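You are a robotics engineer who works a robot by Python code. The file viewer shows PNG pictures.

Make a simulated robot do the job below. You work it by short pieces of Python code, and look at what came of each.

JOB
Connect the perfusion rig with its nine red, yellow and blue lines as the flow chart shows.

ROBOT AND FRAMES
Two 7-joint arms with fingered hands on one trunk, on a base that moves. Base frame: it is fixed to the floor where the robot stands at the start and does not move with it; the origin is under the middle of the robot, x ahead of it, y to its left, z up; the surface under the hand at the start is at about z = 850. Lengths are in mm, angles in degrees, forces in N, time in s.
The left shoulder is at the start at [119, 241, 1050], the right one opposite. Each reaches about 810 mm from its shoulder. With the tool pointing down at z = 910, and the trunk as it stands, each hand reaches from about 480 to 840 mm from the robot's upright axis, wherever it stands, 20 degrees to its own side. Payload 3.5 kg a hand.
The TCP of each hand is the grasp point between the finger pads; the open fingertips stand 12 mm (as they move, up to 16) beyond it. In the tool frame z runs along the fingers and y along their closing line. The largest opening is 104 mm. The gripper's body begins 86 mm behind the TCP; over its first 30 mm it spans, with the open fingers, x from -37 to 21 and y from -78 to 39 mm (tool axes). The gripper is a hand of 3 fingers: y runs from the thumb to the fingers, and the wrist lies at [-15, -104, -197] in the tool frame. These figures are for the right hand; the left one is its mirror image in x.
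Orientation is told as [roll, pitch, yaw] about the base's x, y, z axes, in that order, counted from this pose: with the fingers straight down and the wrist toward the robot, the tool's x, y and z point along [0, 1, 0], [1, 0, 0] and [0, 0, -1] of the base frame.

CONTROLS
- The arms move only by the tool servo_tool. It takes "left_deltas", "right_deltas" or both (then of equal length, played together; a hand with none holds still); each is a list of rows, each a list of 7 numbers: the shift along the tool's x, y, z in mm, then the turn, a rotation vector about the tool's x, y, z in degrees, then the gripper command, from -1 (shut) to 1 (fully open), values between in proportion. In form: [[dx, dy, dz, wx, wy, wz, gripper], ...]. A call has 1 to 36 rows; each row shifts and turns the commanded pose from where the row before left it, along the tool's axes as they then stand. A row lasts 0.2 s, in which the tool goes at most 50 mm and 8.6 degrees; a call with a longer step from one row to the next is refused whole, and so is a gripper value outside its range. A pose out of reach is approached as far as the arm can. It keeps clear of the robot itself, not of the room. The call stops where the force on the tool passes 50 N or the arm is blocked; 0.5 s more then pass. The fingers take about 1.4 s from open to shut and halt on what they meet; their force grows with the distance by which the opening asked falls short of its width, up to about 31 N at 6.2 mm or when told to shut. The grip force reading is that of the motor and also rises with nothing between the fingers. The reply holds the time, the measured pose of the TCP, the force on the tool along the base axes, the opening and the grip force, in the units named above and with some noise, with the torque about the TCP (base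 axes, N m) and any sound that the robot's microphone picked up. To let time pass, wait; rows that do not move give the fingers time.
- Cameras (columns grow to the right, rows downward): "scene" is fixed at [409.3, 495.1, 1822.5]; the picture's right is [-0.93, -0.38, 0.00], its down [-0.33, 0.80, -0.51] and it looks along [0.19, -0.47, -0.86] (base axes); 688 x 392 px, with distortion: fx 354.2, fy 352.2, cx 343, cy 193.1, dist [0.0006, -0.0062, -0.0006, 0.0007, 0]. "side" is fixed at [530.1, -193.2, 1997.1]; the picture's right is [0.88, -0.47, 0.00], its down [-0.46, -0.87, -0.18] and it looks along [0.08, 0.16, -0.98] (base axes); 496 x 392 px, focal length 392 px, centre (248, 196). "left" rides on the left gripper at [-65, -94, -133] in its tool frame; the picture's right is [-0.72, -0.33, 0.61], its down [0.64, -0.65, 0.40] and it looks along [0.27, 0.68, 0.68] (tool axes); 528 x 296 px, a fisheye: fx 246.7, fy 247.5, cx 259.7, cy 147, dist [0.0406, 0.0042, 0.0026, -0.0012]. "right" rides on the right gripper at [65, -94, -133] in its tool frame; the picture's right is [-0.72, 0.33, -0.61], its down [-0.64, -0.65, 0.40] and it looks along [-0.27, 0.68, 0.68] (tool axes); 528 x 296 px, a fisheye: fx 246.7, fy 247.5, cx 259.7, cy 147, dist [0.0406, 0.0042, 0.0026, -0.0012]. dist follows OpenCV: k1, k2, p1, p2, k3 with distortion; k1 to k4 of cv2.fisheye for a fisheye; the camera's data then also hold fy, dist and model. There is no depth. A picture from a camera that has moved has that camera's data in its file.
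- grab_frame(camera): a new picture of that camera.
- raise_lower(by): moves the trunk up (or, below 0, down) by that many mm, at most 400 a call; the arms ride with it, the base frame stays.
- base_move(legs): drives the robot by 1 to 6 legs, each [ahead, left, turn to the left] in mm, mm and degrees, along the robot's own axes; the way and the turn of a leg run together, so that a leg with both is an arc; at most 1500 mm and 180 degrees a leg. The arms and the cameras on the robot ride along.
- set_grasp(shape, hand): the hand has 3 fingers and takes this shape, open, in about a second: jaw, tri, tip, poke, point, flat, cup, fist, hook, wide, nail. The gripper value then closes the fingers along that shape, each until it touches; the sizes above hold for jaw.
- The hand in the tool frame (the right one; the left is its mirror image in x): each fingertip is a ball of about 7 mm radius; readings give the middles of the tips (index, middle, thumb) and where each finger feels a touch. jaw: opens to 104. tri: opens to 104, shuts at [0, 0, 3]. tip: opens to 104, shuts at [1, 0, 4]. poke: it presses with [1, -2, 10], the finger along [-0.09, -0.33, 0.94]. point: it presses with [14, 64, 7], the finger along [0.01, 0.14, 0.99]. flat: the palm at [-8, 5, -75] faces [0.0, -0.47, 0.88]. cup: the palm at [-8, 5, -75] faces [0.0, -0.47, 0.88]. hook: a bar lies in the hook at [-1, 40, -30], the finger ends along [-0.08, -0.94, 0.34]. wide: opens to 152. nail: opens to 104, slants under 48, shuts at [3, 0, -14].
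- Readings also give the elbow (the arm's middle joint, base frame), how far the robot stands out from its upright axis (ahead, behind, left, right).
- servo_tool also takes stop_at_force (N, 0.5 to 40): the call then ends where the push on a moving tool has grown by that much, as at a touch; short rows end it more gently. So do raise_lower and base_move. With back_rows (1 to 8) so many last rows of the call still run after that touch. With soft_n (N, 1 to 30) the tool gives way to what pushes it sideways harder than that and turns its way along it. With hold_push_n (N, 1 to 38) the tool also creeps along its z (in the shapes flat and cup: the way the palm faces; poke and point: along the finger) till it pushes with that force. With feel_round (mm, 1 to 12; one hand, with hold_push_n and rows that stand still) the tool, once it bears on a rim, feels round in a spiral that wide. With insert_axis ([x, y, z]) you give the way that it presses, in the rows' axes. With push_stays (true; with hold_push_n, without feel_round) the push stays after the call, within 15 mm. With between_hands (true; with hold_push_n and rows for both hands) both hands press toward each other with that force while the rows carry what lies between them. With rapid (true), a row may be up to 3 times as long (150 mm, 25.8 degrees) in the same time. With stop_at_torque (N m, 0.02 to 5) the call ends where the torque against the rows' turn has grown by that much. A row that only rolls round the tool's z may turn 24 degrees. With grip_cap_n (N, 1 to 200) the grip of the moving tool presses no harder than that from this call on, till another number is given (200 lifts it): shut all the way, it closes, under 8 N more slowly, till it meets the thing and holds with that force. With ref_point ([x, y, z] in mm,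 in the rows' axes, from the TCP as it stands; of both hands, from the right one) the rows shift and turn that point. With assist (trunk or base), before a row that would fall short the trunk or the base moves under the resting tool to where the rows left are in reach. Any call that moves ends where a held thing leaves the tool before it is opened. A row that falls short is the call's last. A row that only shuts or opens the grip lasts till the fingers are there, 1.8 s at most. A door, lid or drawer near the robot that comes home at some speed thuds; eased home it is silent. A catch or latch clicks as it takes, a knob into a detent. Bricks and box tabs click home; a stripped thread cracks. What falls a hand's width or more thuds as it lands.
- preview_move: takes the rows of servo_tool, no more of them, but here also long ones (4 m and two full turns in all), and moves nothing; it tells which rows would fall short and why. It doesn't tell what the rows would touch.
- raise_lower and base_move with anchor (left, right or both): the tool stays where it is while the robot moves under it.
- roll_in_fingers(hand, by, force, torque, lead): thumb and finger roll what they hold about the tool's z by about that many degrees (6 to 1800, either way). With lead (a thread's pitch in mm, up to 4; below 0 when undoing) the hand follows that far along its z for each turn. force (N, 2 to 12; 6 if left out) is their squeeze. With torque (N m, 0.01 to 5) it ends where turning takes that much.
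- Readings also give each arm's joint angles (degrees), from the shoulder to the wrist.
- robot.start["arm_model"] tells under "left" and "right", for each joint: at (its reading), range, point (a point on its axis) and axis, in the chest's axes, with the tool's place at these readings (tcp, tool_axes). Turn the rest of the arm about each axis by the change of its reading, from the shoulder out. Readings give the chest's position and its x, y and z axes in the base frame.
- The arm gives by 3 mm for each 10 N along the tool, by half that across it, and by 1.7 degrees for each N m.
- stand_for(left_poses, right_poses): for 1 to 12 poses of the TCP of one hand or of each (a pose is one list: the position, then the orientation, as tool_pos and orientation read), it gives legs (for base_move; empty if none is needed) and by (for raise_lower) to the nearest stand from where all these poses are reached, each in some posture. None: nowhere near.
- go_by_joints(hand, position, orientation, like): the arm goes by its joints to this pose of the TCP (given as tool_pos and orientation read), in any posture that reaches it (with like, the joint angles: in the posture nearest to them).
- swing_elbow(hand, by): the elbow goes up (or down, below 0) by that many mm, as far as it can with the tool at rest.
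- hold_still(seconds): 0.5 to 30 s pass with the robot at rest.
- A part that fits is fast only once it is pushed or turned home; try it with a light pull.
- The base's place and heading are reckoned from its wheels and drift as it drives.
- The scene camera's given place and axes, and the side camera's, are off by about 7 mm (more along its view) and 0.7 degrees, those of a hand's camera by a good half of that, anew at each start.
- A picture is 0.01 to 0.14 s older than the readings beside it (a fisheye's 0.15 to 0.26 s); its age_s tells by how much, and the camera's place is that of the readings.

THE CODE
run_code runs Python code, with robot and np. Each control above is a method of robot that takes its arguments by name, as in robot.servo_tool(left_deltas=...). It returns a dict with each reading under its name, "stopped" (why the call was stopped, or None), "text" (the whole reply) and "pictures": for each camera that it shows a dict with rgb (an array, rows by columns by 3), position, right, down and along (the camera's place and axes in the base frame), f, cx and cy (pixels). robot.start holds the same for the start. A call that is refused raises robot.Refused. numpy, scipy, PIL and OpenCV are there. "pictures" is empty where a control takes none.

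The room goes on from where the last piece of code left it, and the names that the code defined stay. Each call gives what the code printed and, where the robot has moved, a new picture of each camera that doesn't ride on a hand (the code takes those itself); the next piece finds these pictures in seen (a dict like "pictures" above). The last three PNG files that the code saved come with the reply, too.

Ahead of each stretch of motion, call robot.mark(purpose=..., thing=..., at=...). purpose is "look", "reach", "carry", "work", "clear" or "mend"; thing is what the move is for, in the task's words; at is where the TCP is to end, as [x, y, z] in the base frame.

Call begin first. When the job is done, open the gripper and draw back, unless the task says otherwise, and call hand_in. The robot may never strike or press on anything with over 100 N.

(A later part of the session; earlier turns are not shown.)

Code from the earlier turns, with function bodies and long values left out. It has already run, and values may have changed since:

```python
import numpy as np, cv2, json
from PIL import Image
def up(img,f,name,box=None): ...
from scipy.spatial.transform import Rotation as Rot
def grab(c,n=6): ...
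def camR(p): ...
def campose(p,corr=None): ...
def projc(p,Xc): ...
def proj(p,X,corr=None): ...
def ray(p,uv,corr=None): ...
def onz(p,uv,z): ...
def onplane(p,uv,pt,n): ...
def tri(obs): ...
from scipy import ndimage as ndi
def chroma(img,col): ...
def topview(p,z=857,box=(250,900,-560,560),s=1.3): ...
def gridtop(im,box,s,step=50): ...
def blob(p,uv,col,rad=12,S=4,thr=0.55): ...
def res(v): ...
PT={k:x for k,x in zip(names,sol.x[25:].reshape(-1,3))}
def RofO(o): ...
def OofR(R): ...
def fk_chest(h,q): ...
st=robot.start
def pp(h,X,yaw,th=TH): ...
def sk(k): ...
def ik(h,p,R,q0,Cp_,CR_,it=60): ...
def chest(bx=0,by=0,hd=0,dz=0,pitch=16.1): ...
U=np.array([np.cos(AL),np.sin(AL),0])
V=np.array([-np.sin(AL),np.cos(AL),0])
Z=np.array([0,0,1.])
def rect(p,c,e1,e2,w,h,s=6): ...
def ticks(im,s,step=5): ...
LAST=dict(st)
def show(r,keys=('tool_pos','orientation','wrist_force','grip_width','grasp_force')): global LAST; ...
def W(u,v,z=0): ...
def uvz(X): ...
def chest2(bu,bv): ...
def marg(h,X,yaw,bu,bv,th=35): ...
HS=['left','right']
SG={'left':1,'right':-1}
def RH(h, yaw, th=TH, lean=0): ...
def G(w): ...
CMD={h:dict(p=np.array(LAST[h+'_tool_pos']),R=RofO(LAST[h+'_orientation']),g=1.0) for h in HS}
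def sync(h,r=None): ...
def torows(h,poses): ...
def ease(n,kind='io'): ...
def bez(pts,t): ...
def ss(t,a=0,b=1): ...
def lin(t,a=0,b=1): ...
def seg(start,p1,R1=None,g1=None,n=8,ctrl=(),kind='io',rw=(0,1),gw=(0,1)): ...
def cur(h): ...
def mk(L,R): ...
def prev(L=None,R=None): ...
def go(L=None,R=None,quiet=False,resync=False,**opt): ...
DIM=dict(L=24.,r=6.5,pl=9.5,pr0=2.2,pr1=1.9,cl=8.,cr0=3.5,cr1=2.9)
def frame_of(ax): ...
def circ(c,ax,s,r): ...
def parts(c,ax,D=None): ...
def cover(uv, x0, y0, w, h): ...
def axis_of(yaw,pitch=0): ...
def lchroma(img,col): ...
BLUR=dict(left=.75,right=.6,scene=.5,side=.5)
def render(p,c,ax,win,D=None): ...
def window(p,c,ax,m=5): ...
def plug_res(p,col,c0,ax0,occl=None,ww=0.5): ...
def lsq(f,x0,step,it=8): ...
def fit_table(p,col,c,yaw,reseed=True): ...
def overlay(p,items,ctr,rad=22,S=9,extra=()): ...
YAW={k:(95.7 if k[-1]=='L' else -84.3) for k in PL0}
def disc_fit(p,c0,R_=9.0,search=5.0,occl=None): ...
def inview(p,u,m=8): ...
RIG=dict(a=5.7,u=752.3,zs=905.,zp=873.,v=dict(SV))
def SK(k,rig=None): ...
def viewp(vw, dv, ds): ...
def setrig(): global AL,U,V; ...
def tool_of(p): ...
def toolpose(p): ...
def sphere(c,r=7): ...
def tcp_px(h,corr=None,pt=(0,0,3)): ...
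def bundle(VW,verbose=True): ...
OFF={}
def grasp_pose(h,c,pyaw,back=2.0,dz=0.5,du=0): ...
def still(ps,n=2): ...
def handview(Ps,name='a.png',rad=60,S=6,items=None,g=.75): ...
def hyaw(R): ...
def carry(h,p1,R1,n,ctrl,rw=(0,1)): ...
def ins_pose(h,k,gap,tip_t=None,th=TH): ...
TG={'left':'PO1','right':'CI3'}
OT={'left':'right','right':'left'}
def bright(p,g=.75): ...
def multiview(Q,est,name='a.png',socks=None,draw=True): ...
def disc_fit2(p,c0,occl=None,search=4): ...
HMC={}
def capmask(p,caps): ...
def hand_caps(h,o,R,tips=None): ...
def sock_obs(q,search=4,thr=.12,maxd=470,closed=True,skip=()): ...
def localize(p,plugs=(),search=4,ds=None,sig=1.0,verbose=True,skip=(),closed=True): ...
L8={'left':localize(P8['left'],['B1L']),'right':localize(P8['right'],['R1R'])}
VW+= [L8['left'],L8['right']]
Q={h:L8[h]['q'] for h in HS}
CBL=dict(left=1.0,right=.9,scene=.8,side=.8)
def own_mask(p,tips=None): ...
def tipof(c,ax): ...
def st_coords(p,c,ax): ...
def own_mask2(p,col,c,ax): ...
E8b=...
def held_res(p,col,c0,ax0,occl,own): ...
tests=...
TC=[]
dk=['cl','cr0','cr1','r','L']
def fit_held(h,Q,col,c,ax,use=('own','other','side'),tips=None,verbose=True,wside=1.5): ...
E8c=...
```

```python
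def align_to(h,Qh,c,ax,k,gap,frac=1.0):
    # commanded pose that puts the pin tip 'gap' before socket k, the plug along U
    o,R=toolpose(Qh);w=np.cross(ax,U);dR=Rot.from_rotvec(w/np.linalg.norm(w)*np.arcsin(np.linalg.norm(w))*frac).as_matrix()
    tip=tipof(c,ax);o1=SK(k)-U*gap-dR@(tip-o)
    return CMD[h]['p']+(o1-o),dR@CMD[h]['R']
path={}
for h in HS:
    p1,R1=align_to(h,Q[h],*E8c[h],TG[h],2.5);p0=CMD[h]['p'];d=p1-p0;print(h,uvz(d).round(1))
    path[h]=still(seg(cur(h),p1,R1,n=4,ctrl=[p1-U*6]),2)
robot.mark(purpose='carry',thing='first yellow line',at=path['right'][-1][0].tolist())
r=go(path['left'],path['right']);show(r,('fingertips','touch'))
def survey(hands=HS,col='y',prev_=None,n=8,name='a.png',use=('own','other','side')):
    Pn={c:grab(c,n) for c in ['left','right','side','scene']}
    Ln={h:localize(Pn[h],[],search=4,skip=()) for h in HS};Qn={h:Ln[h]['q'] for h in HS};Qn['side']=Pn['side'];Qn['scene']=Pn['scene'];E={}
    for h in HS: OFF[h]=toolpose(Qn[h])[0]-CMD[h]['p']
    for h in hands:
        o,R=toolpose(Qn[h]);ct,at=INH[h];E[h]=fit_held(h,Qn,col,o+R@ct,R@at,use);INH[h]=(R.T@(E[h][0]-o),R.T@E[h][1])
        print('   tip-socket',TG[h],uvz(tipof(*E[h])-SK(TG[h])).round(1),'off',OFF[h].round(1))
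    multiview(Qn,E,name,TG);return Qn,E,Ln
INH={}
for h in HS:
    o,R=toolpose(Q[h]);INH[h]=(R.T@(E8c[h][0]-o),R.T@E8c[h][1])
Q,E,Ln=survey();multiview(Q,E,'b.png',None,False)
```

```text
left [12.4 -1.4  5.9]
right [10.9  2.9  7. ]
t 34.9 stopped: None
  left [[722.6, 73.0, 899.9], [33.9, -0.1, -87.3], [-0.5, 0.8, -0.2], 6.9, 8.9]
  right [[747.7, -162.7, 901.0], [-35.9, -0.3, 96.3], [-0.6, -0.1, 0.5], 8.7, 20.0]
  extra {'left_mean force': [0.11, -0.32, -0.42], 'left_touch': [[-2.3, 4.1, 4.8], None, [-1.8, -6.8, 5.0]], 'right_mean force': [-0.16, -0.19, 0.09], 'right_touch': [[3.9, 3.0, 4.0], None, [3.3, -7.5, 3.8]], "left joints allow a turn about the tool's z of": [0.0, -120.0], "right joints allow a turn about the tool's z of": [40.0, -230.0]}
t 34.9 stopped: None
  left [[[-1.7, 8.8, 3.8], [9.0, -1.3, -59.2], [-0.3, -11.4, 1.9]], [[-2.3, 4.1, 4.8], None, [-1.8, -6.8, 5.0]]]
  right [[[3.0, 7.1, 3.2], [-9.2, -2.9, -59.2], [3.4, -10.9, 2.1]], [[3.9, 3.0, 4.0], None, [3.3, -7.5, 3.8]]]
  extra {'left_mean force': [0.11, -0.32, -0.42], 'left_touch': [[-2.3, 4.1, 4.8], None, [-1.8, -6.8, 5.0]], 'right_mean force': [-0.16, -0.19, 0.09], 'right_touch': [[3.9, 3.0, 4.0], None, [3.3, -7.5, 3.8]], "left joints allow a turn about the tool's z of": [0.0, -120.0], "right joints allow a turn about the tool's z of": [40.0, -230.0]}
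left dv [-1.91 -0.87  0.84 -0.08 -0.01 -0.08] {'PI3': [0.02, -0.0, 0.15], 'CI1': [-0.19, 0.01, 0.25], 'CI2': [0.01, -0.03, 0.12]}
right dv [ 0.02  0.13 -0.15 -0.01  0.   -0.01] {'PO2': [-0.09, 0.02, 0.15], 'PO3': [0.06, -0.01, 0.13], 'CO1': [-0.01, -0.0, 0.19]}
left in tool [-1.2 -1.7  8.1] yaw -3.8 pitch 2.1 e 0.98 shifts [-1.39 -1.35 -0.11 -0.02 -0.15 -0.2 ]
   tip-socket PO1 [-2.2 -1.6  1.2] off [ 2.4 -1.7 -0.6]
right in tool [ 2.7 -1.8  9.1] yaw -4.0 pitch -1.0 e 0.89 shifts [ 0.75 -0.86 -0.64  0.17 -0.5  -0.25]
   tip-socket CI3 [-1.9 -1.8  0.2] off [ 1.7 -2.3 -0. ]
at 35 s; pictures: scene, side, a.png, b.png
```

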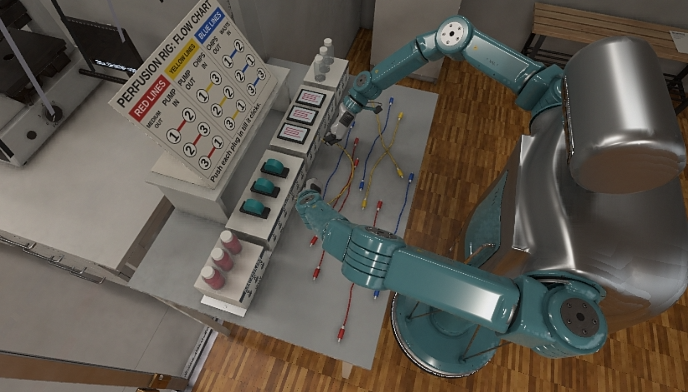

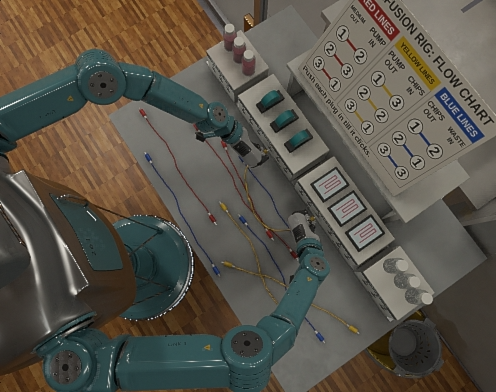

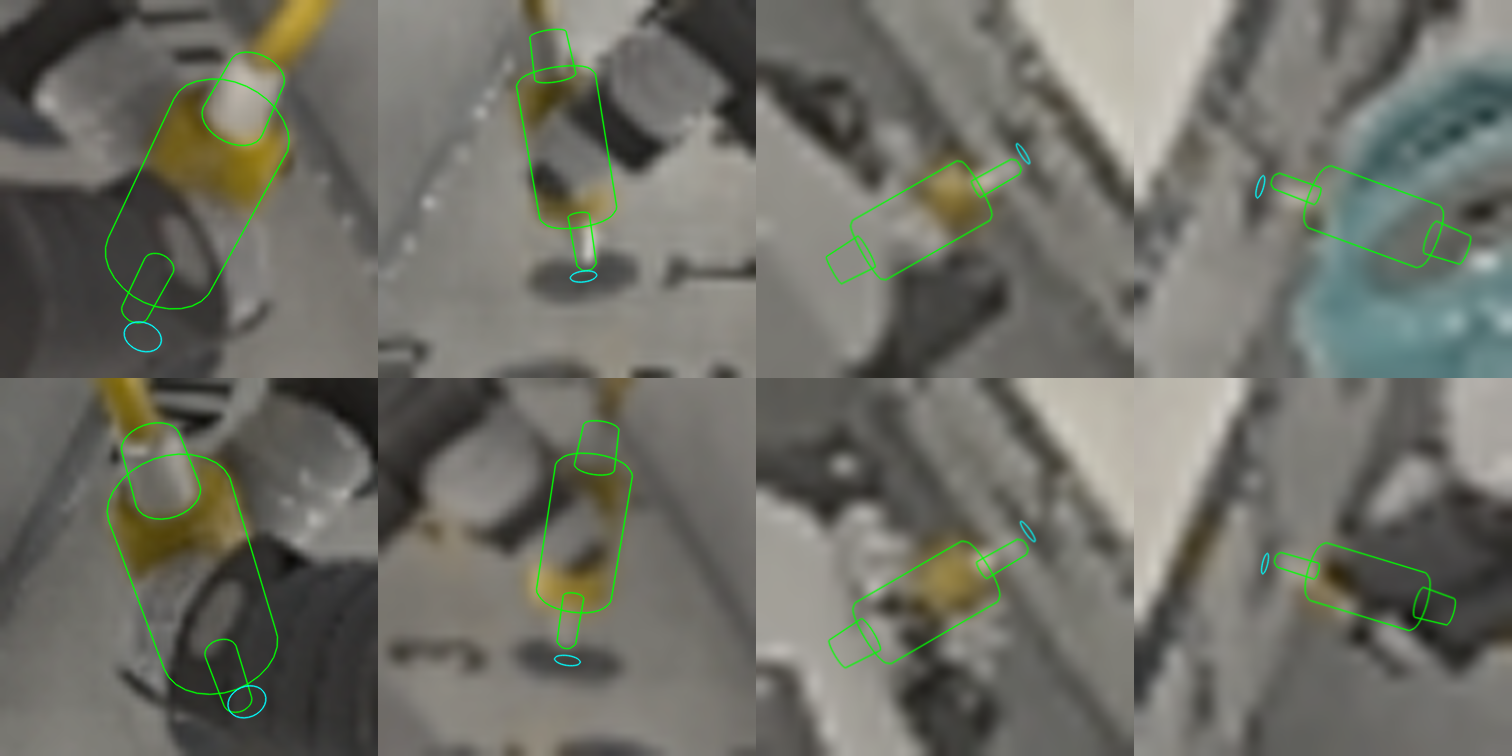

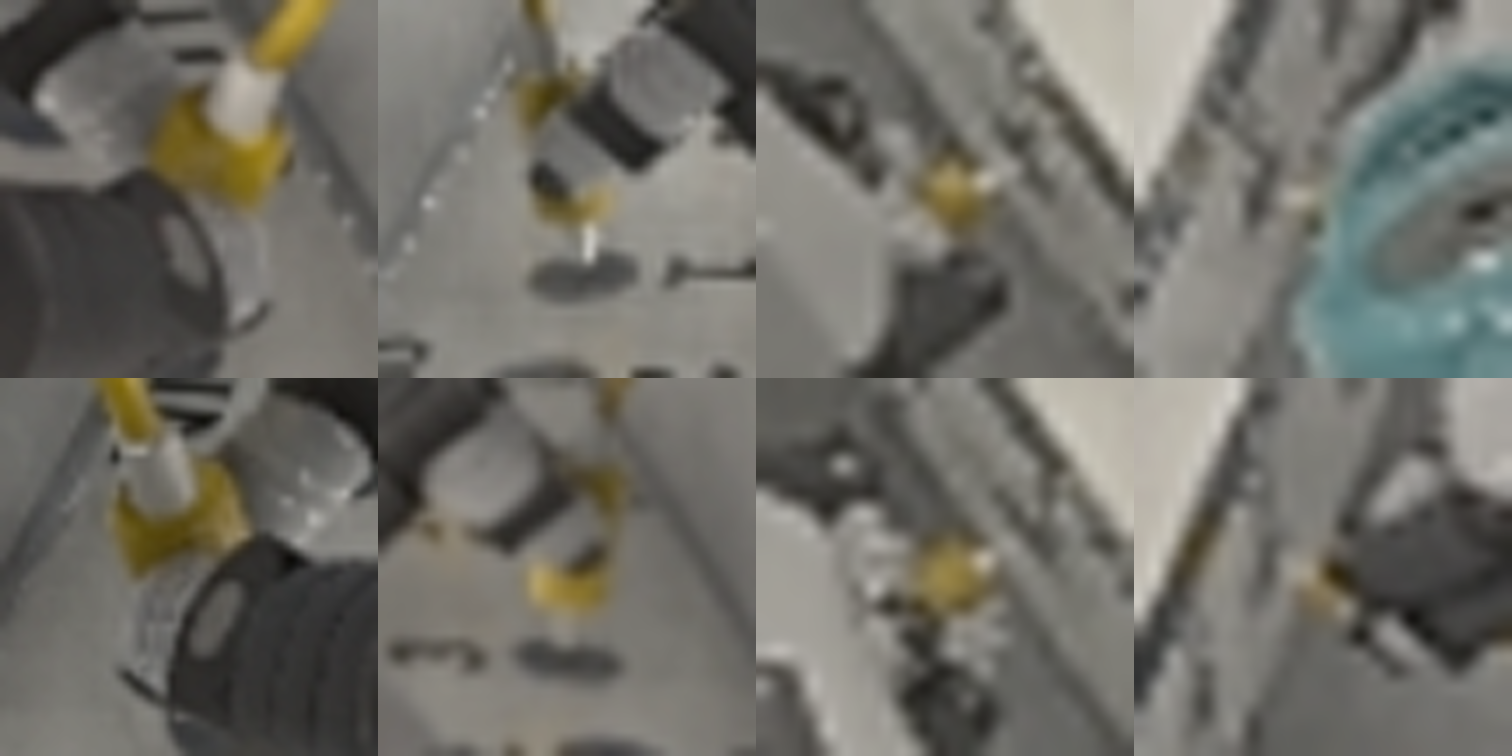

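```python
def push(h,d,n,**opt):
    ps=seg(cur(h),CMD[h]['p']+d,n=n,kind='lin');p0=CMD[h]['p'].copy();pr=np.array(LAST[h+'_tool_pos'])
    r=go(ps if h=='left' else None,ps if h=='right' else None,quiet=True,**opt)
    print('t',r['t'],r['stopped']);print(h,'moved',uvz(np.array(r[h+'_tool_pos'])-pr).round(1),'F',uvz(r[h+'_wrist_force']).round(1),'T',r[h+'_ft_torque'],'w',r[h+'_grip_width'],'g',r[h+'_grasp_force'],r.get(h+'_touch'))
    print({k:v for k,v in r.items() if k not in st and k!='pictures' and 'allow' not in k and 'touch' not in k and not k.startswith('stopped')});return r
robot.mark(purpose='work',thing='yellow plug into chips IN 3',at=(CMD['right']['p']+12*U).tolist())
r=push('right',U*12+V*.3,8,stop_at_force=5)
def peek(n=4,name='a.png'):
    Pn={c:grab(c,n) for c in ['left','right','side','scene']};Qn=dict(Pn)
    for h in HS: Qn[h]=localize(Pn[h],[],verbose=False)['q']
    E={}
    for h in INH:
        o,R=toolpose(Qn[h]);E[h]=(o+R@INH[h][0],R@INH[h][1]);print(h,'tip-socket (rigid)',uvz(tipof(*E[h])-SK(TG[h])).round(1))
    multiview(Qn,E,name,TG);return Qn
Q=peek()
```

```text
t 36.3 stopped in row 5 (right hand): the held thing left the tool; the commanded pose is now the measured one
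right moved [ 6.3 -0.4 -0.2] F [-0.1 -0.4 -0.7] T [-0.01, -0.03, 0.01] w 0.0 g 4.5 None
{}
left tip-socket (rigid) [-2.2 -1.8  0.7]
right tip-socket (rigid) [ 3.1 -1.3 -0.5]
at 37 s; pictures: scene, side, a.png
```

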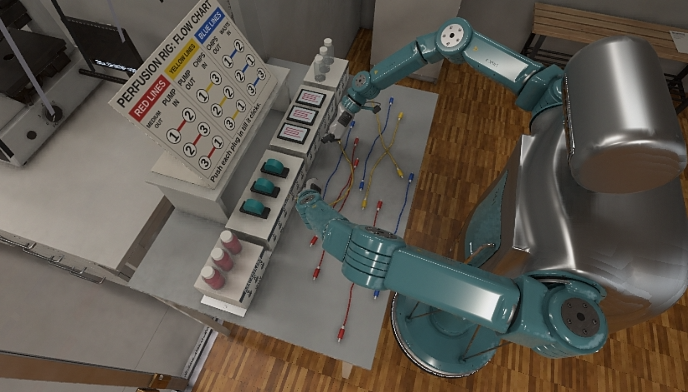

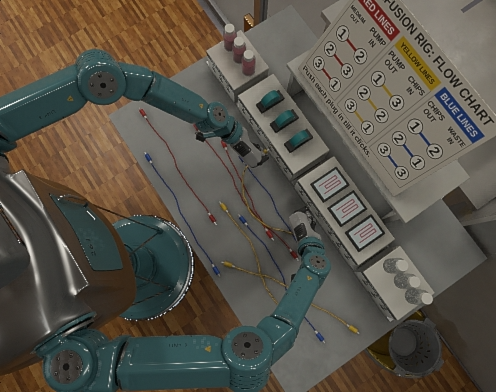

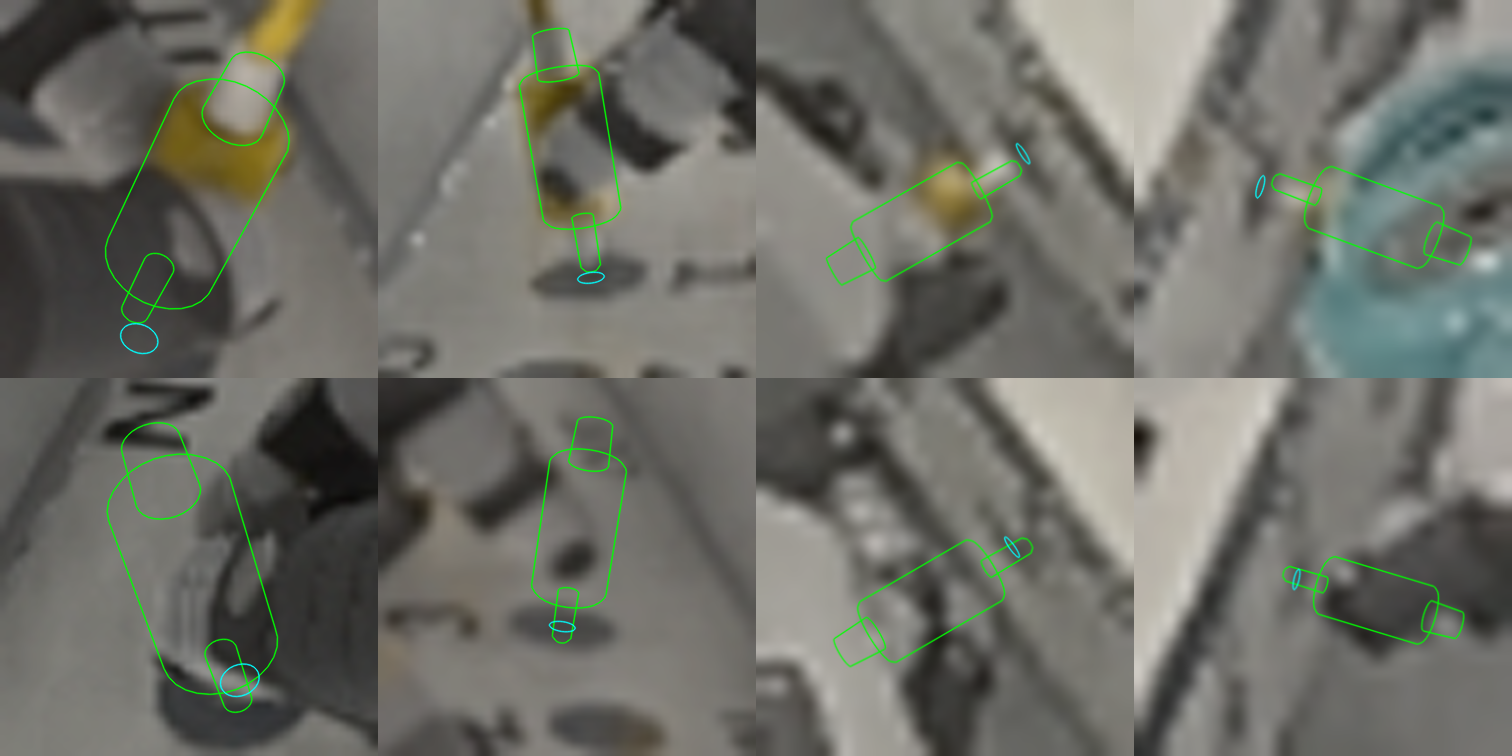

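```python
P9={c:grab(c,8) for c in ['left','right','side','scene']}
up(np.vstack([bright(P9['left'])['rgb'],bright(P9['right'])['rgb']]),2.8,'c.png')
box=(480,790,-380,250)
Image.fromarray(np.vstack([gridtop(topview(bright(P9[c]),857,box,2.3),box,2.3) for c in ['scene','side']])).save('a.png')
show(r,('fingertips','touch','grip_width','grasp_force'))
```

```text
t 36.3 stopped: stopped in row 5 (right hand): the held thing left the tool; the commanded pose is now the measured one
  left [[[-2.4, 8.5, 4.2], [9.0, -1.3, -59.2], [-0.8, -12.1, 2.4]], [[-2.6, 4.5, 5.1], None, [-2.5, -7.9, 5.0]], 6.6, 8.7]
  right [[[1.0, 6.2, 5.2], [-9.4, -4.3, -48.1], [0.4, -7.4, 3.0]], None, 0.0, 4.5]
  extra {'left_touch': [[-2.6, 4.5, 5.1], None, [-2.5, -7.9, 5.0]], "right joints allow a turn about the tool's z of": [40.0, -230.0], 'stopped in row 5 (right hand)': 'the held thing left the tool; the commanded pose is now the measured one'}
at 37 s; pictures: c.png, a.png
```

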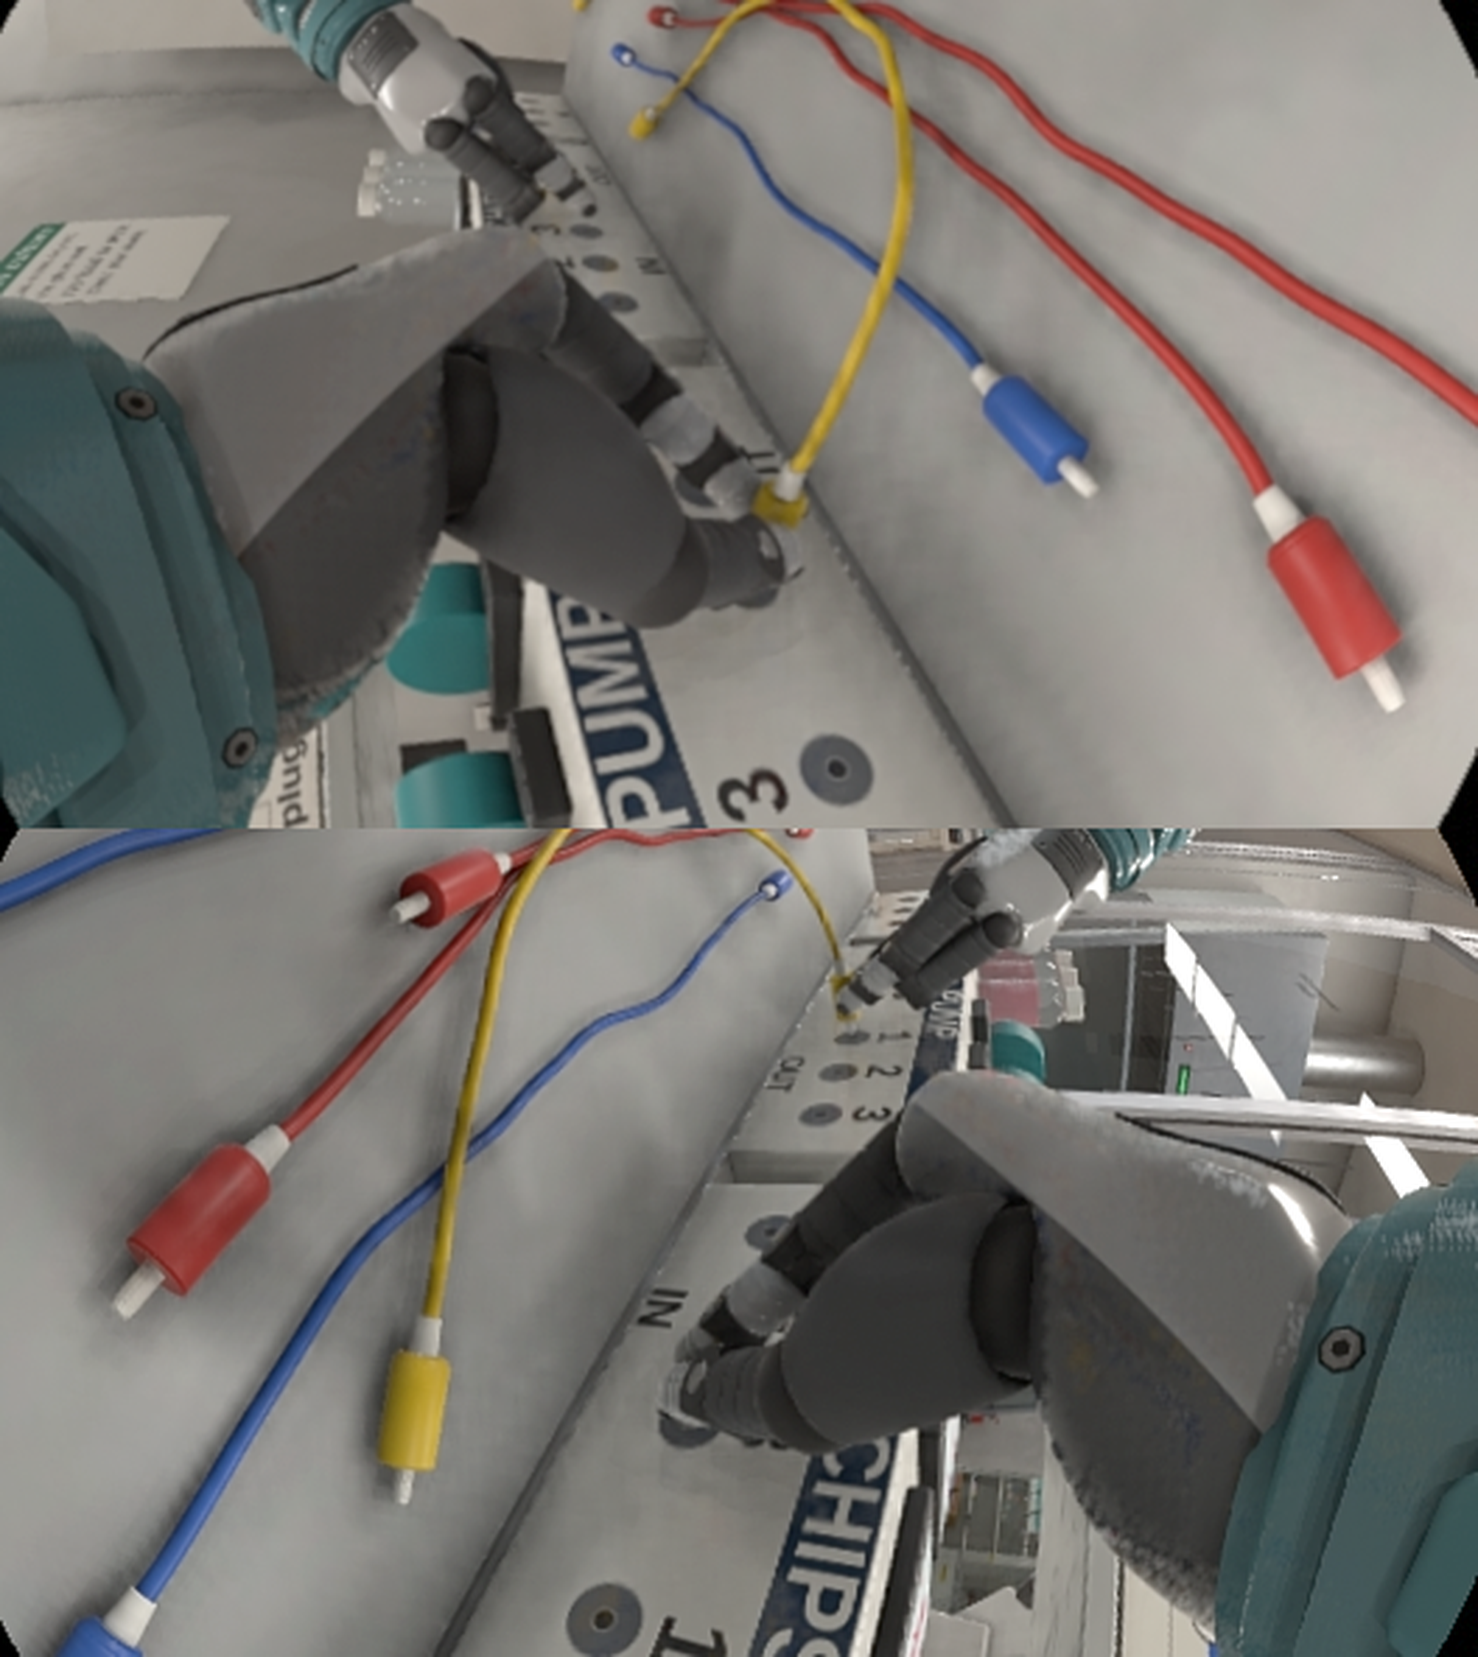

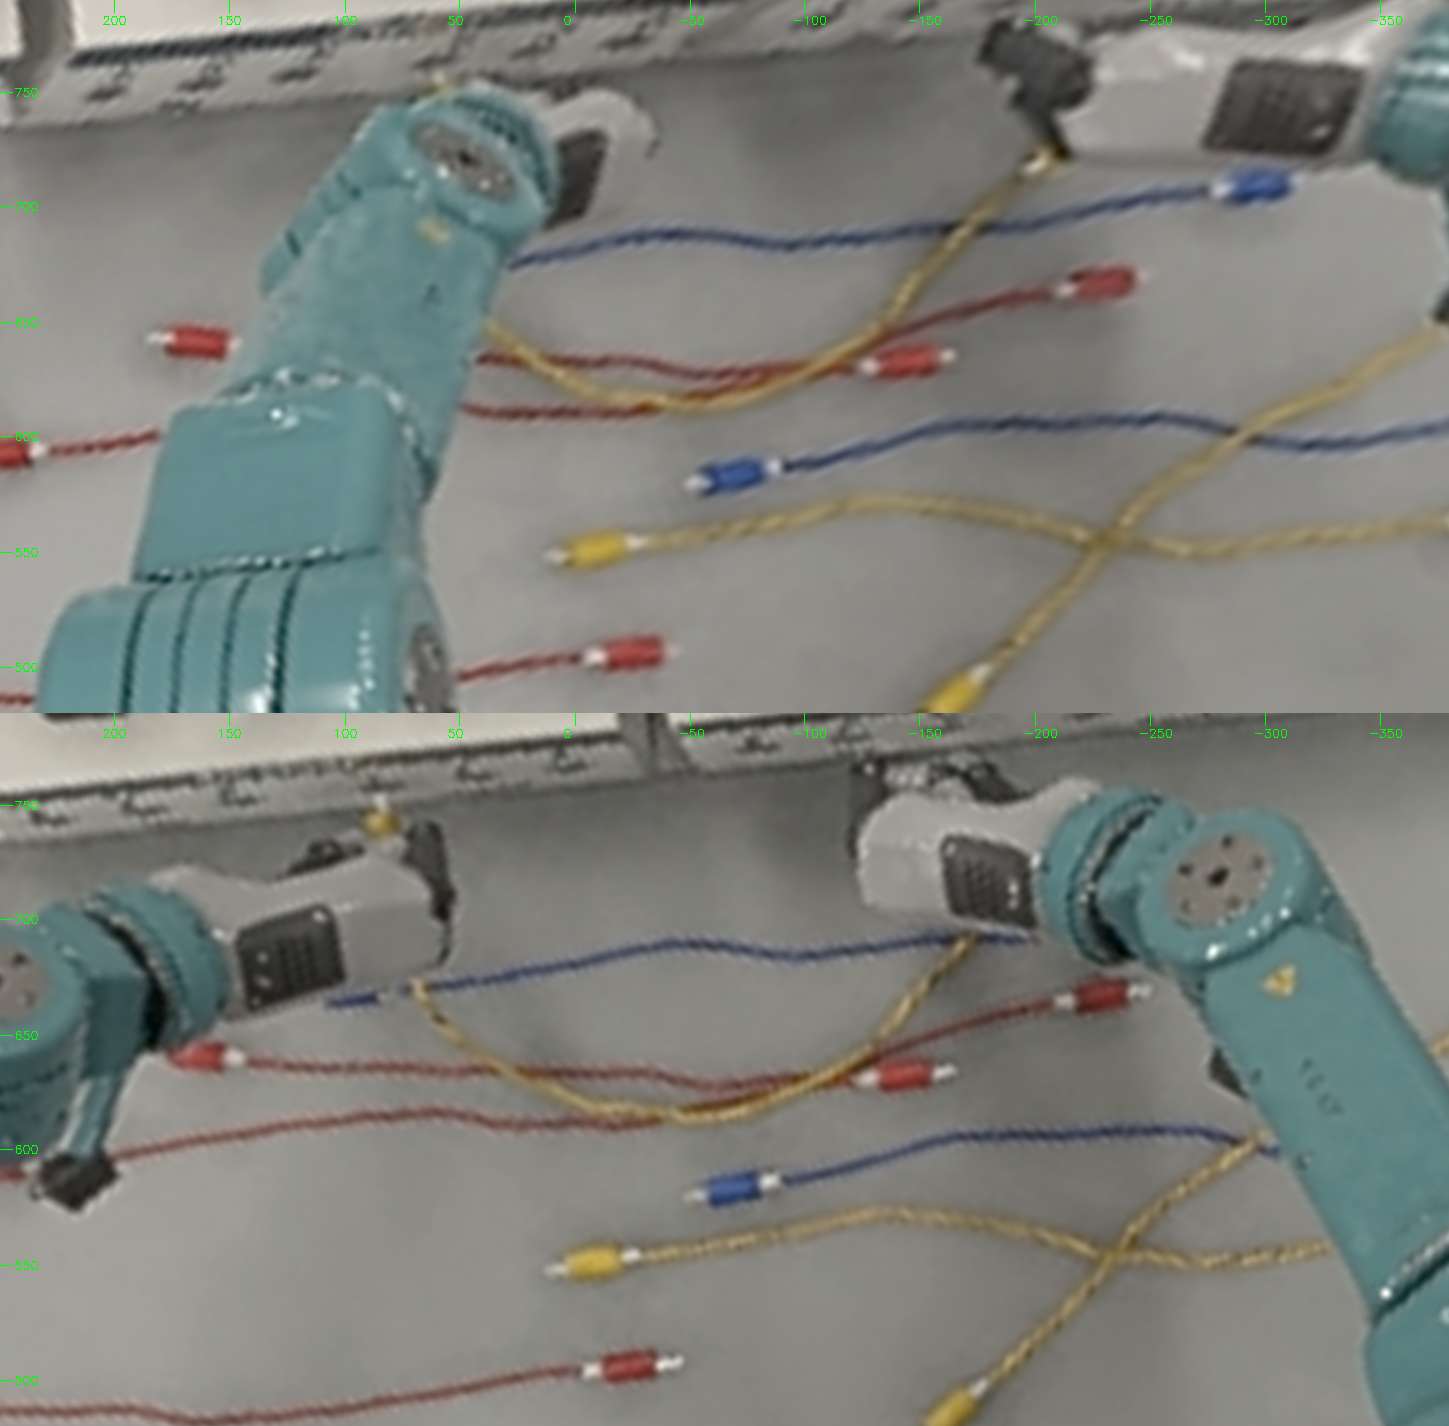

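```python
L9={h:localize(P9[h],[]) for h in HS};Q9={h:L9[h]['q'] for h in HS}
a=np.hstack([ticks(rect(bright(Q9['left']),SK('PI3'),-V,-Z,24,24,20),20,1),ticks(rect(bright(Q9['right']),SK('CO1'),-V,-Z,24,24,20),20,1),ticks(rect(bright(L8['right']['q']),SK('CO1'),-V,-Z,24,24,20),20,1)])
Image.fromarray(a).save('a.png')
c=onz(Q9['right'],[413/2.8,(1410-829)/2.8],RIG['zp']);c,yaw,e=fit_table(Q9['right'],'y',c,-52,False);print(uvz(c),yaw,e);PT['Y1R']=c;YAW['Y1R']=yaw
b=[overlay(bright(Q9['right']),[(c,axis_of(yaw))],proj(Q9['right'],c),40,8)]
o,R=toolpose(Q9['right']);b.append(overlay(bright(Q9['left']),[],proj(Q9['left'],o+R@[0,0,-25]),40,8))
Image.fromarray(np.hstack(b)).save('b.png')
```

```text
left dv [-1.7  -0.87  0.44 -0.01  0.01 -0.16] {'PI3': [-0.01, 0.01, 0.15], 'CI1': [-0.14, 0.04, 0.25], 'CI2': [0.12, 0.0, 0.12], 'CI3': [-0.07, -0.06, 0.12]}
right dv [ 0.02  1.08 -1.33 -0.05  0.02  0.  ] {'PO1': [0.03, -0.0, 0.2], 'PO2': [-0.2, 0.05, 0.19], 'PO3': [0.06, -0.01, 0.14], 'CO1': [0.01, -0.04, 0.19]}
[ 702.89124351 -284.24798708  856.84219073] -48.707877261612104 1.1000902716307925
at 37 s; pictures: a.png, b.png
```

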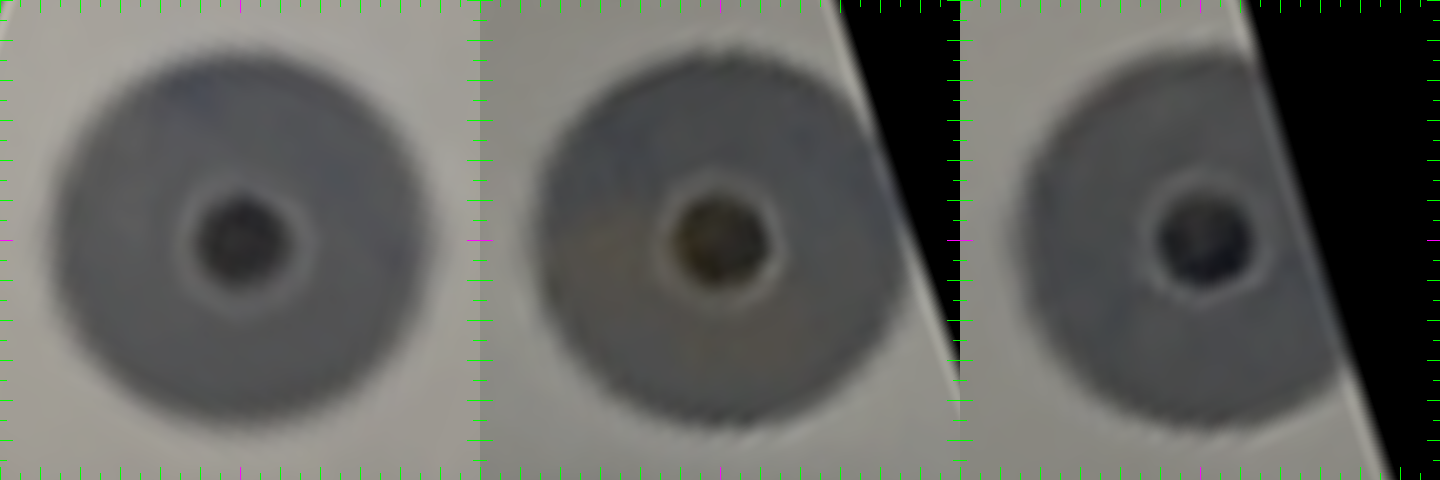

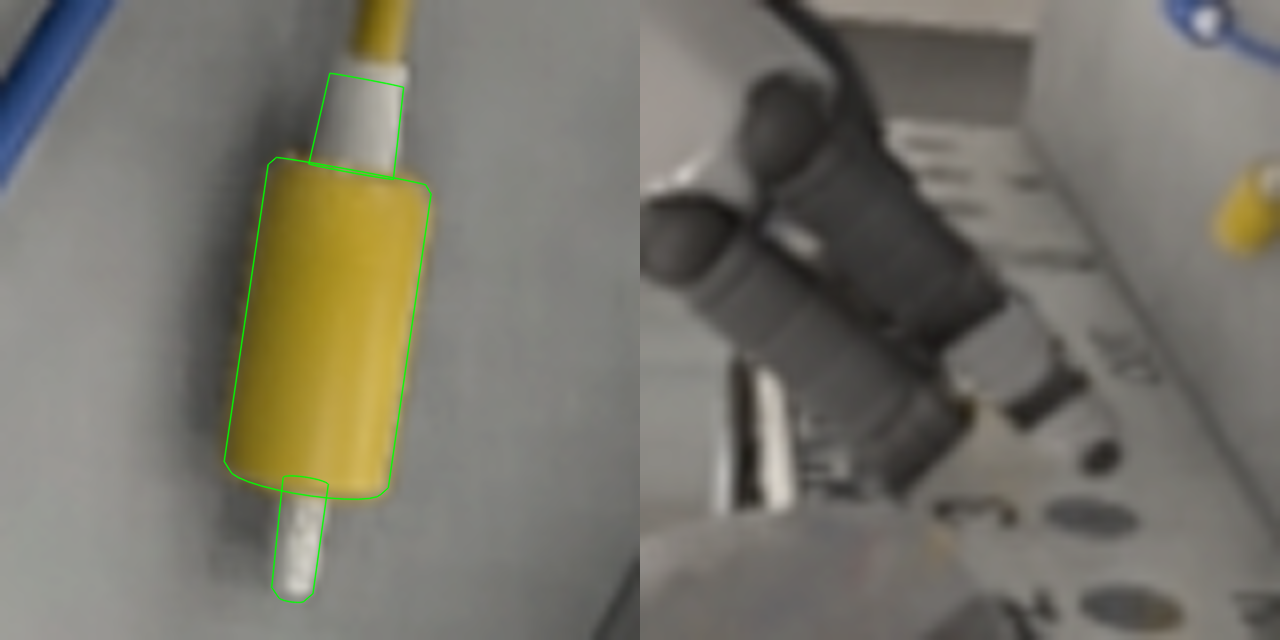

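```python
h='right';sync(h);OFF[h]=toolpose(Q9[h])[0]-CMD[h]['p'];print(OFF[h])
INH.pop('right',None)
robot.mark(purpose='mend',thing='dropped yellow plug',at=PT['Y1R'].tolist())
p1=W(685,-270,935)-OFF[h]
ps=seg(cur(h),p1,RH(h,70,30),G(20),n=6,ctrl=[CMD[h]['p']-35*U])
r=go(None,ps)
r=robot.set_grasp(shape='nail',hand='right');CMD[h]['g']=1.;show(r,('tool_pos','fingertips','grip_width','grasp_force','touch'))
```

```text
[ 0.4566275  -0.22863858 -0.07584359]
t 38.4 stopped: None
  left [[722.5, 73.2, 899.9], [34.0, 0.0, -87.3], [0.1, 0.1, 0.3], 6.4, 9.0]
  right [[707.3, -198.2, 937.0], [-29.8, 0.1, 69.9], [-0.4, 0.0, 0.1], 20.8, 0.0]
  extra {'left_touch': [[-3.1, 3.9, 4.7], None, [-1.4, -6.6, 5.5]], "right joints allow a turn about the tool's z of": [190.0, 0.0]}
t 39.3 stopped: None
  left [[722.5, 73.0, 900.0], [[-1.6, 7.9, 4.3], [9.0, -1.3, -59.2], [0.0, -11.9, 1.6]], 6.4, 9.4, [[-2.0, 4.2, 5.6], None, [-1.9, -5.9, 5.3]]]
  right [[707.5, -198.1, 937.0], [[0.4, 58.5, 2.1], [-9.4, -3.2, -46.1], [0.1, -59.0, 1.7]], 93.6, 0.0, None]
  extra {'left_touch': [[-2.0, 4.2, 5.6], None, [-1.9, -5.9, 5.3]]}
at 40 s; pictures: scene, side
```

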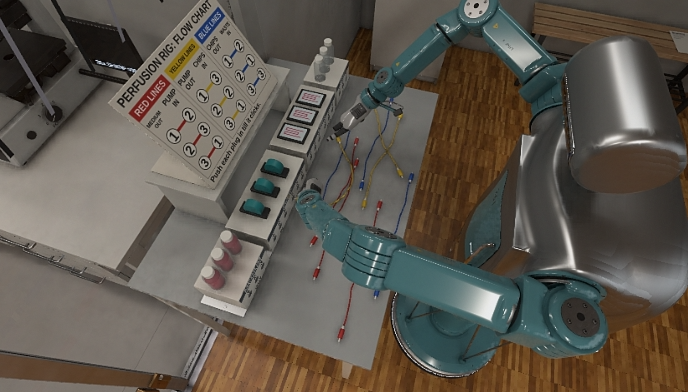

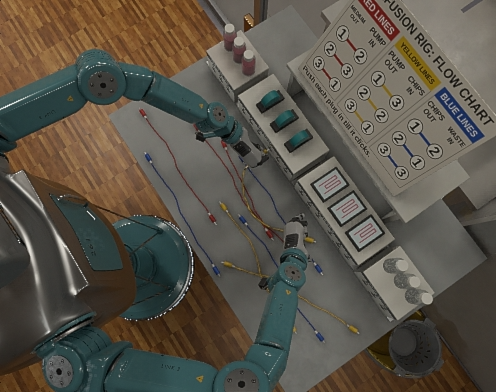

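```python
p1=PT['Y1R']+45*Z-8*U-OFF[h]
ps=still(seg(cur(h),p1,RH(h,40,25),G(24),n=7,gw=(0,.7)),3)
r=go(None,ps);show(r,('fingertips','grip_width'))
P10={c:grab(c,8) for c in ['left','right','side','scene']}
L10={k:localize(P10[k],[],closed=False) for k in HS};Q10={k:L10[k]['q'] for k in HS};Q10.update(side=P10['side'],scene=P10['scene'])
def fingerview(Qn,h,tips,name='a.png',g=.7):
    o,R=toolpose(Qn[h]);ims=[]
    for cam,rad in ((h,45),(OT[h],30),('side',20),('scene',20)):
        ims.append(cv2.resize(overlay(bright(Qn[cam],g),[],proj(Qn[cam],o+R@[0,0,-15]),rad,int(360/rad),extra=[sphere(o+R@t,.7) for t in tips]),(720,720)))
    Image.fromarray(np.vstack([np.hstack(ims[:2]),np.hstack(ims[2:])])).save(name)
fingerview(Q10,h,r['right_fingertips'])
```

```text
t 43.9 stopped: None
  left [[722.5, 73.0, 900.0], [34.0, 0.0, -87.3], [-0.3, 0.0, 0.5], 6.4, 9.6]
  right [[719.0, -211.6, 902.4], [-25.0, 0.1, 39.9], [-0.1, 1.0, -0.4], 24.9, 0.0]
  extra {'left_mean force': [0.23, -0.23, -0.29], 'left_touch': [[-2.4, 4.3, 4.4], None, [-2.2, -5.7, 5.7]], 'right_mean force': [0.03, -0.24, -0.23], "right joints allow a turn about the tool's z of": [160.0, -10.0]}
t 43.9 stopped: None
  left [[[-1.6, 7.9, 4.3], [9.0, -1.3, -59.2], [0.0, -11.9, 1.6]], 6.4]
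  right [[[3.5, 19.1, -14.5], [-9.4, -3.7, -47.5], [2.1, -20.0, -14.6]], 24.9]
  extra {'left_mean force': [0.23, -0.23, -0.29], 'left_touch': [[-2.4, 4.3, 4.4], None, [-2.2, -5.7, 5.7]], 'right_mean force': [0.03, -0.24, -0.23], "right joints allow a turn about the tool's z of": [160.0, -10.0]}
left dv [-1.67 -0.77  0.61  0.01  0.01 -0.13] {'PI3': [-0.01, 0.01, 0.15], 'CI1': [-0.1, -0.03, 0.25], 'CI2': [0.03, -0.06, 0.12], 'CI3': [0.0, 0.02, 0.12], 'CO1': [-0.0, -0.0, 0.13]}
right dv [-0.29 -0.24 -0.1   0.02  0.01 -0.02] {'CI1': [0.05, -0.0, 0.15], 'CI2': [-0.03, -0.04, 0.16], 'CI3': [-0.04, 0.06, 0.18]}
at 44 s; pictures: scene, side, a.png
```

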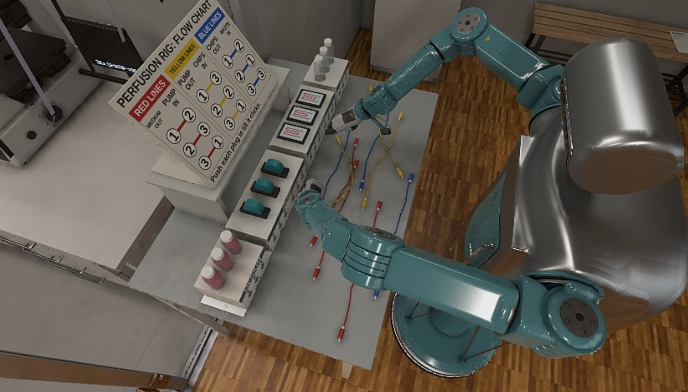

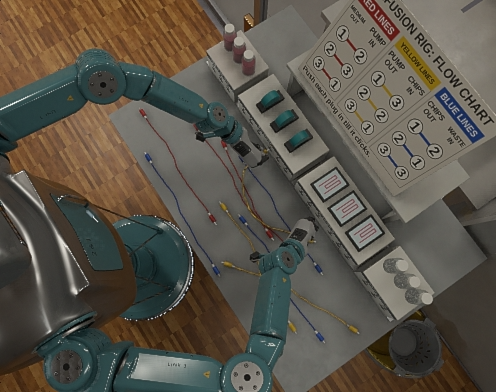

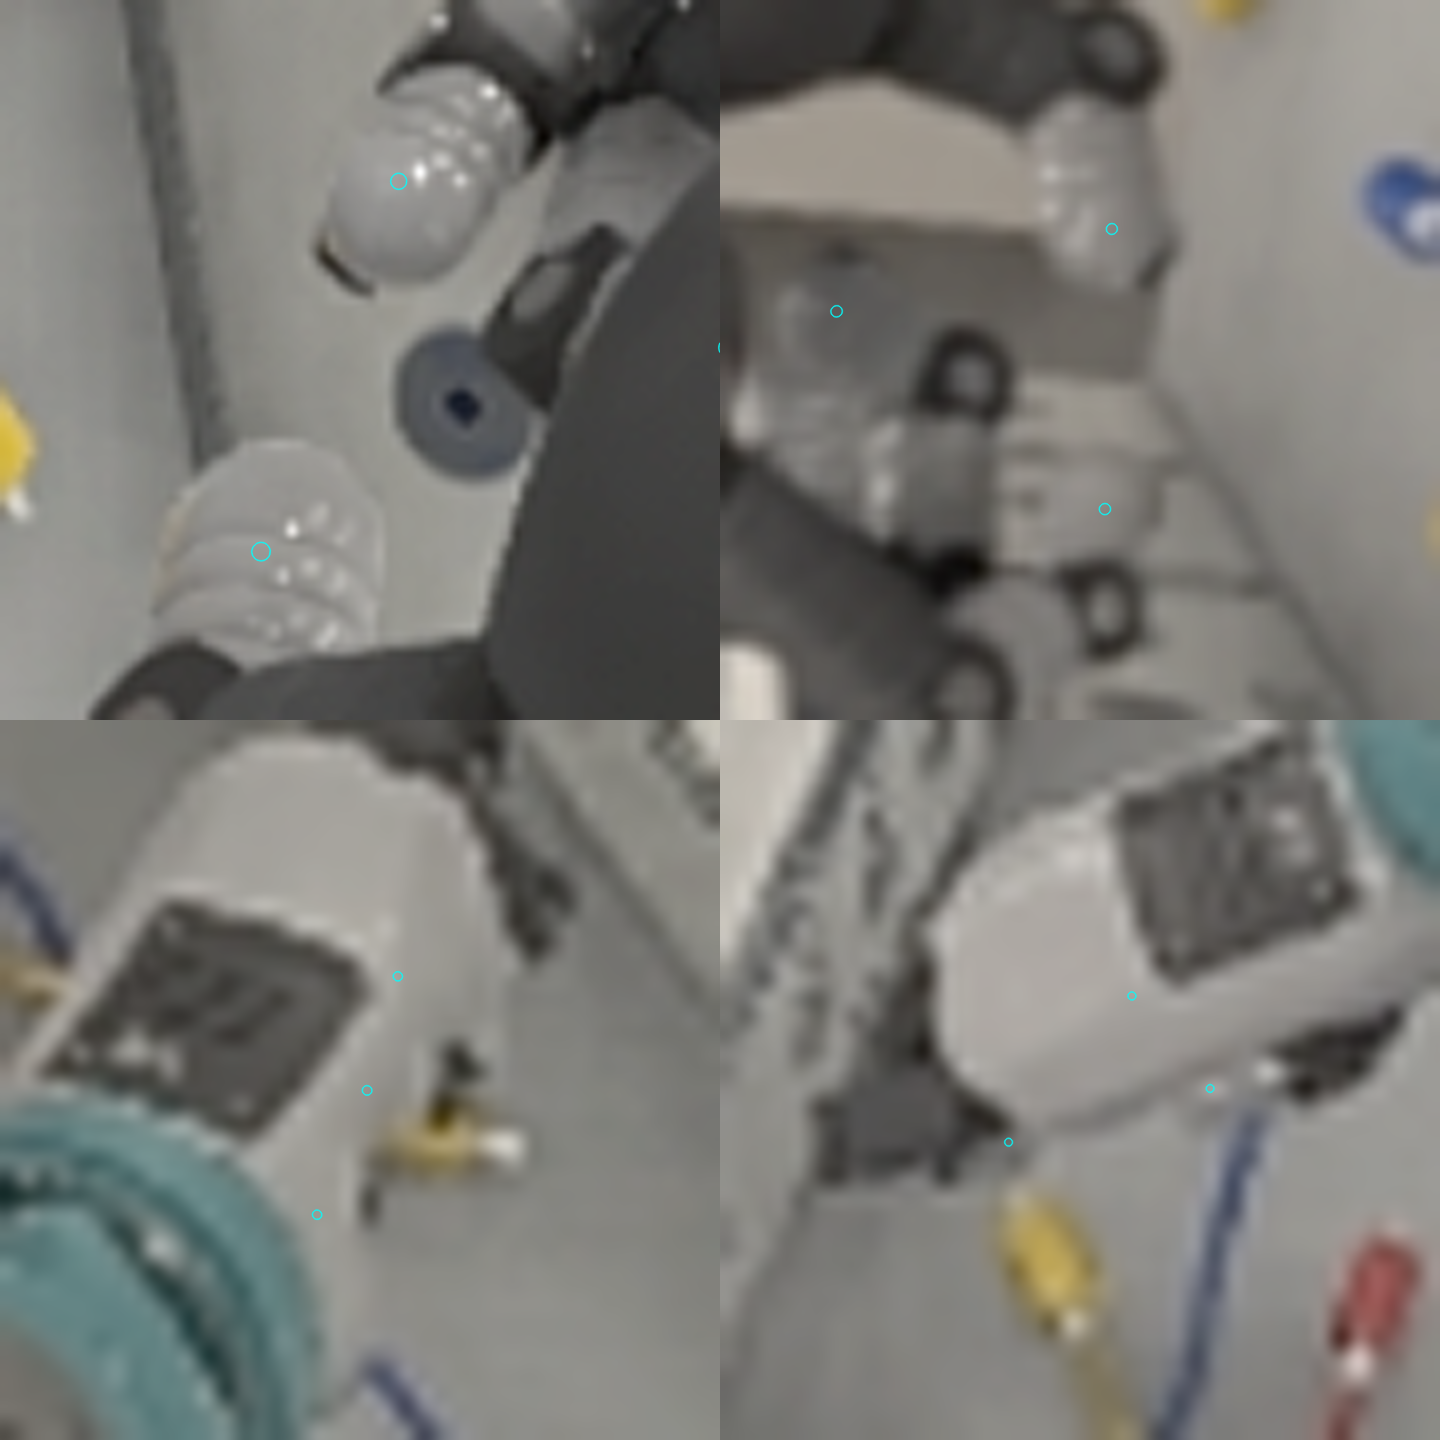

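```python
ims=[]
for Qn,hh in ((Q9,'right'),(Q9,'left'),({k:L8[k]['q'] for k in HS},'right')):
    o,R=toolpose(Qn[hh]);s=-SG[hh]
    ims.append(ticks(rect(bright(Qn[OT[hh]],.65),o+R@[0,32,-30],R[:,0]*s,R[:,2],90,100,5.4),5.4))
ims2=[]
o,R=toolpose(Q10['right'])
ims2.append(ticks(rect(bright(Q10['left'],.65),o+R@[-4,0,-30],R[:,1],R[:,2],135,100,5.4),5.4))
ims2.append(ticks(rect(bright(Q10['right'],.65),o+R@[6,0,-30],R[:,1],R[:,2],135,100,5.4),5.4))
Image.fromarray(np.vstack([np.hstack(ims),np.hstack(ims2)])).save('a.png')
print(R.T@(Q10['left']['position']-o))
```

```text
[ 302.01252176  141.69316393 -219.35827848]
at 44 s; pictures: a.png
```

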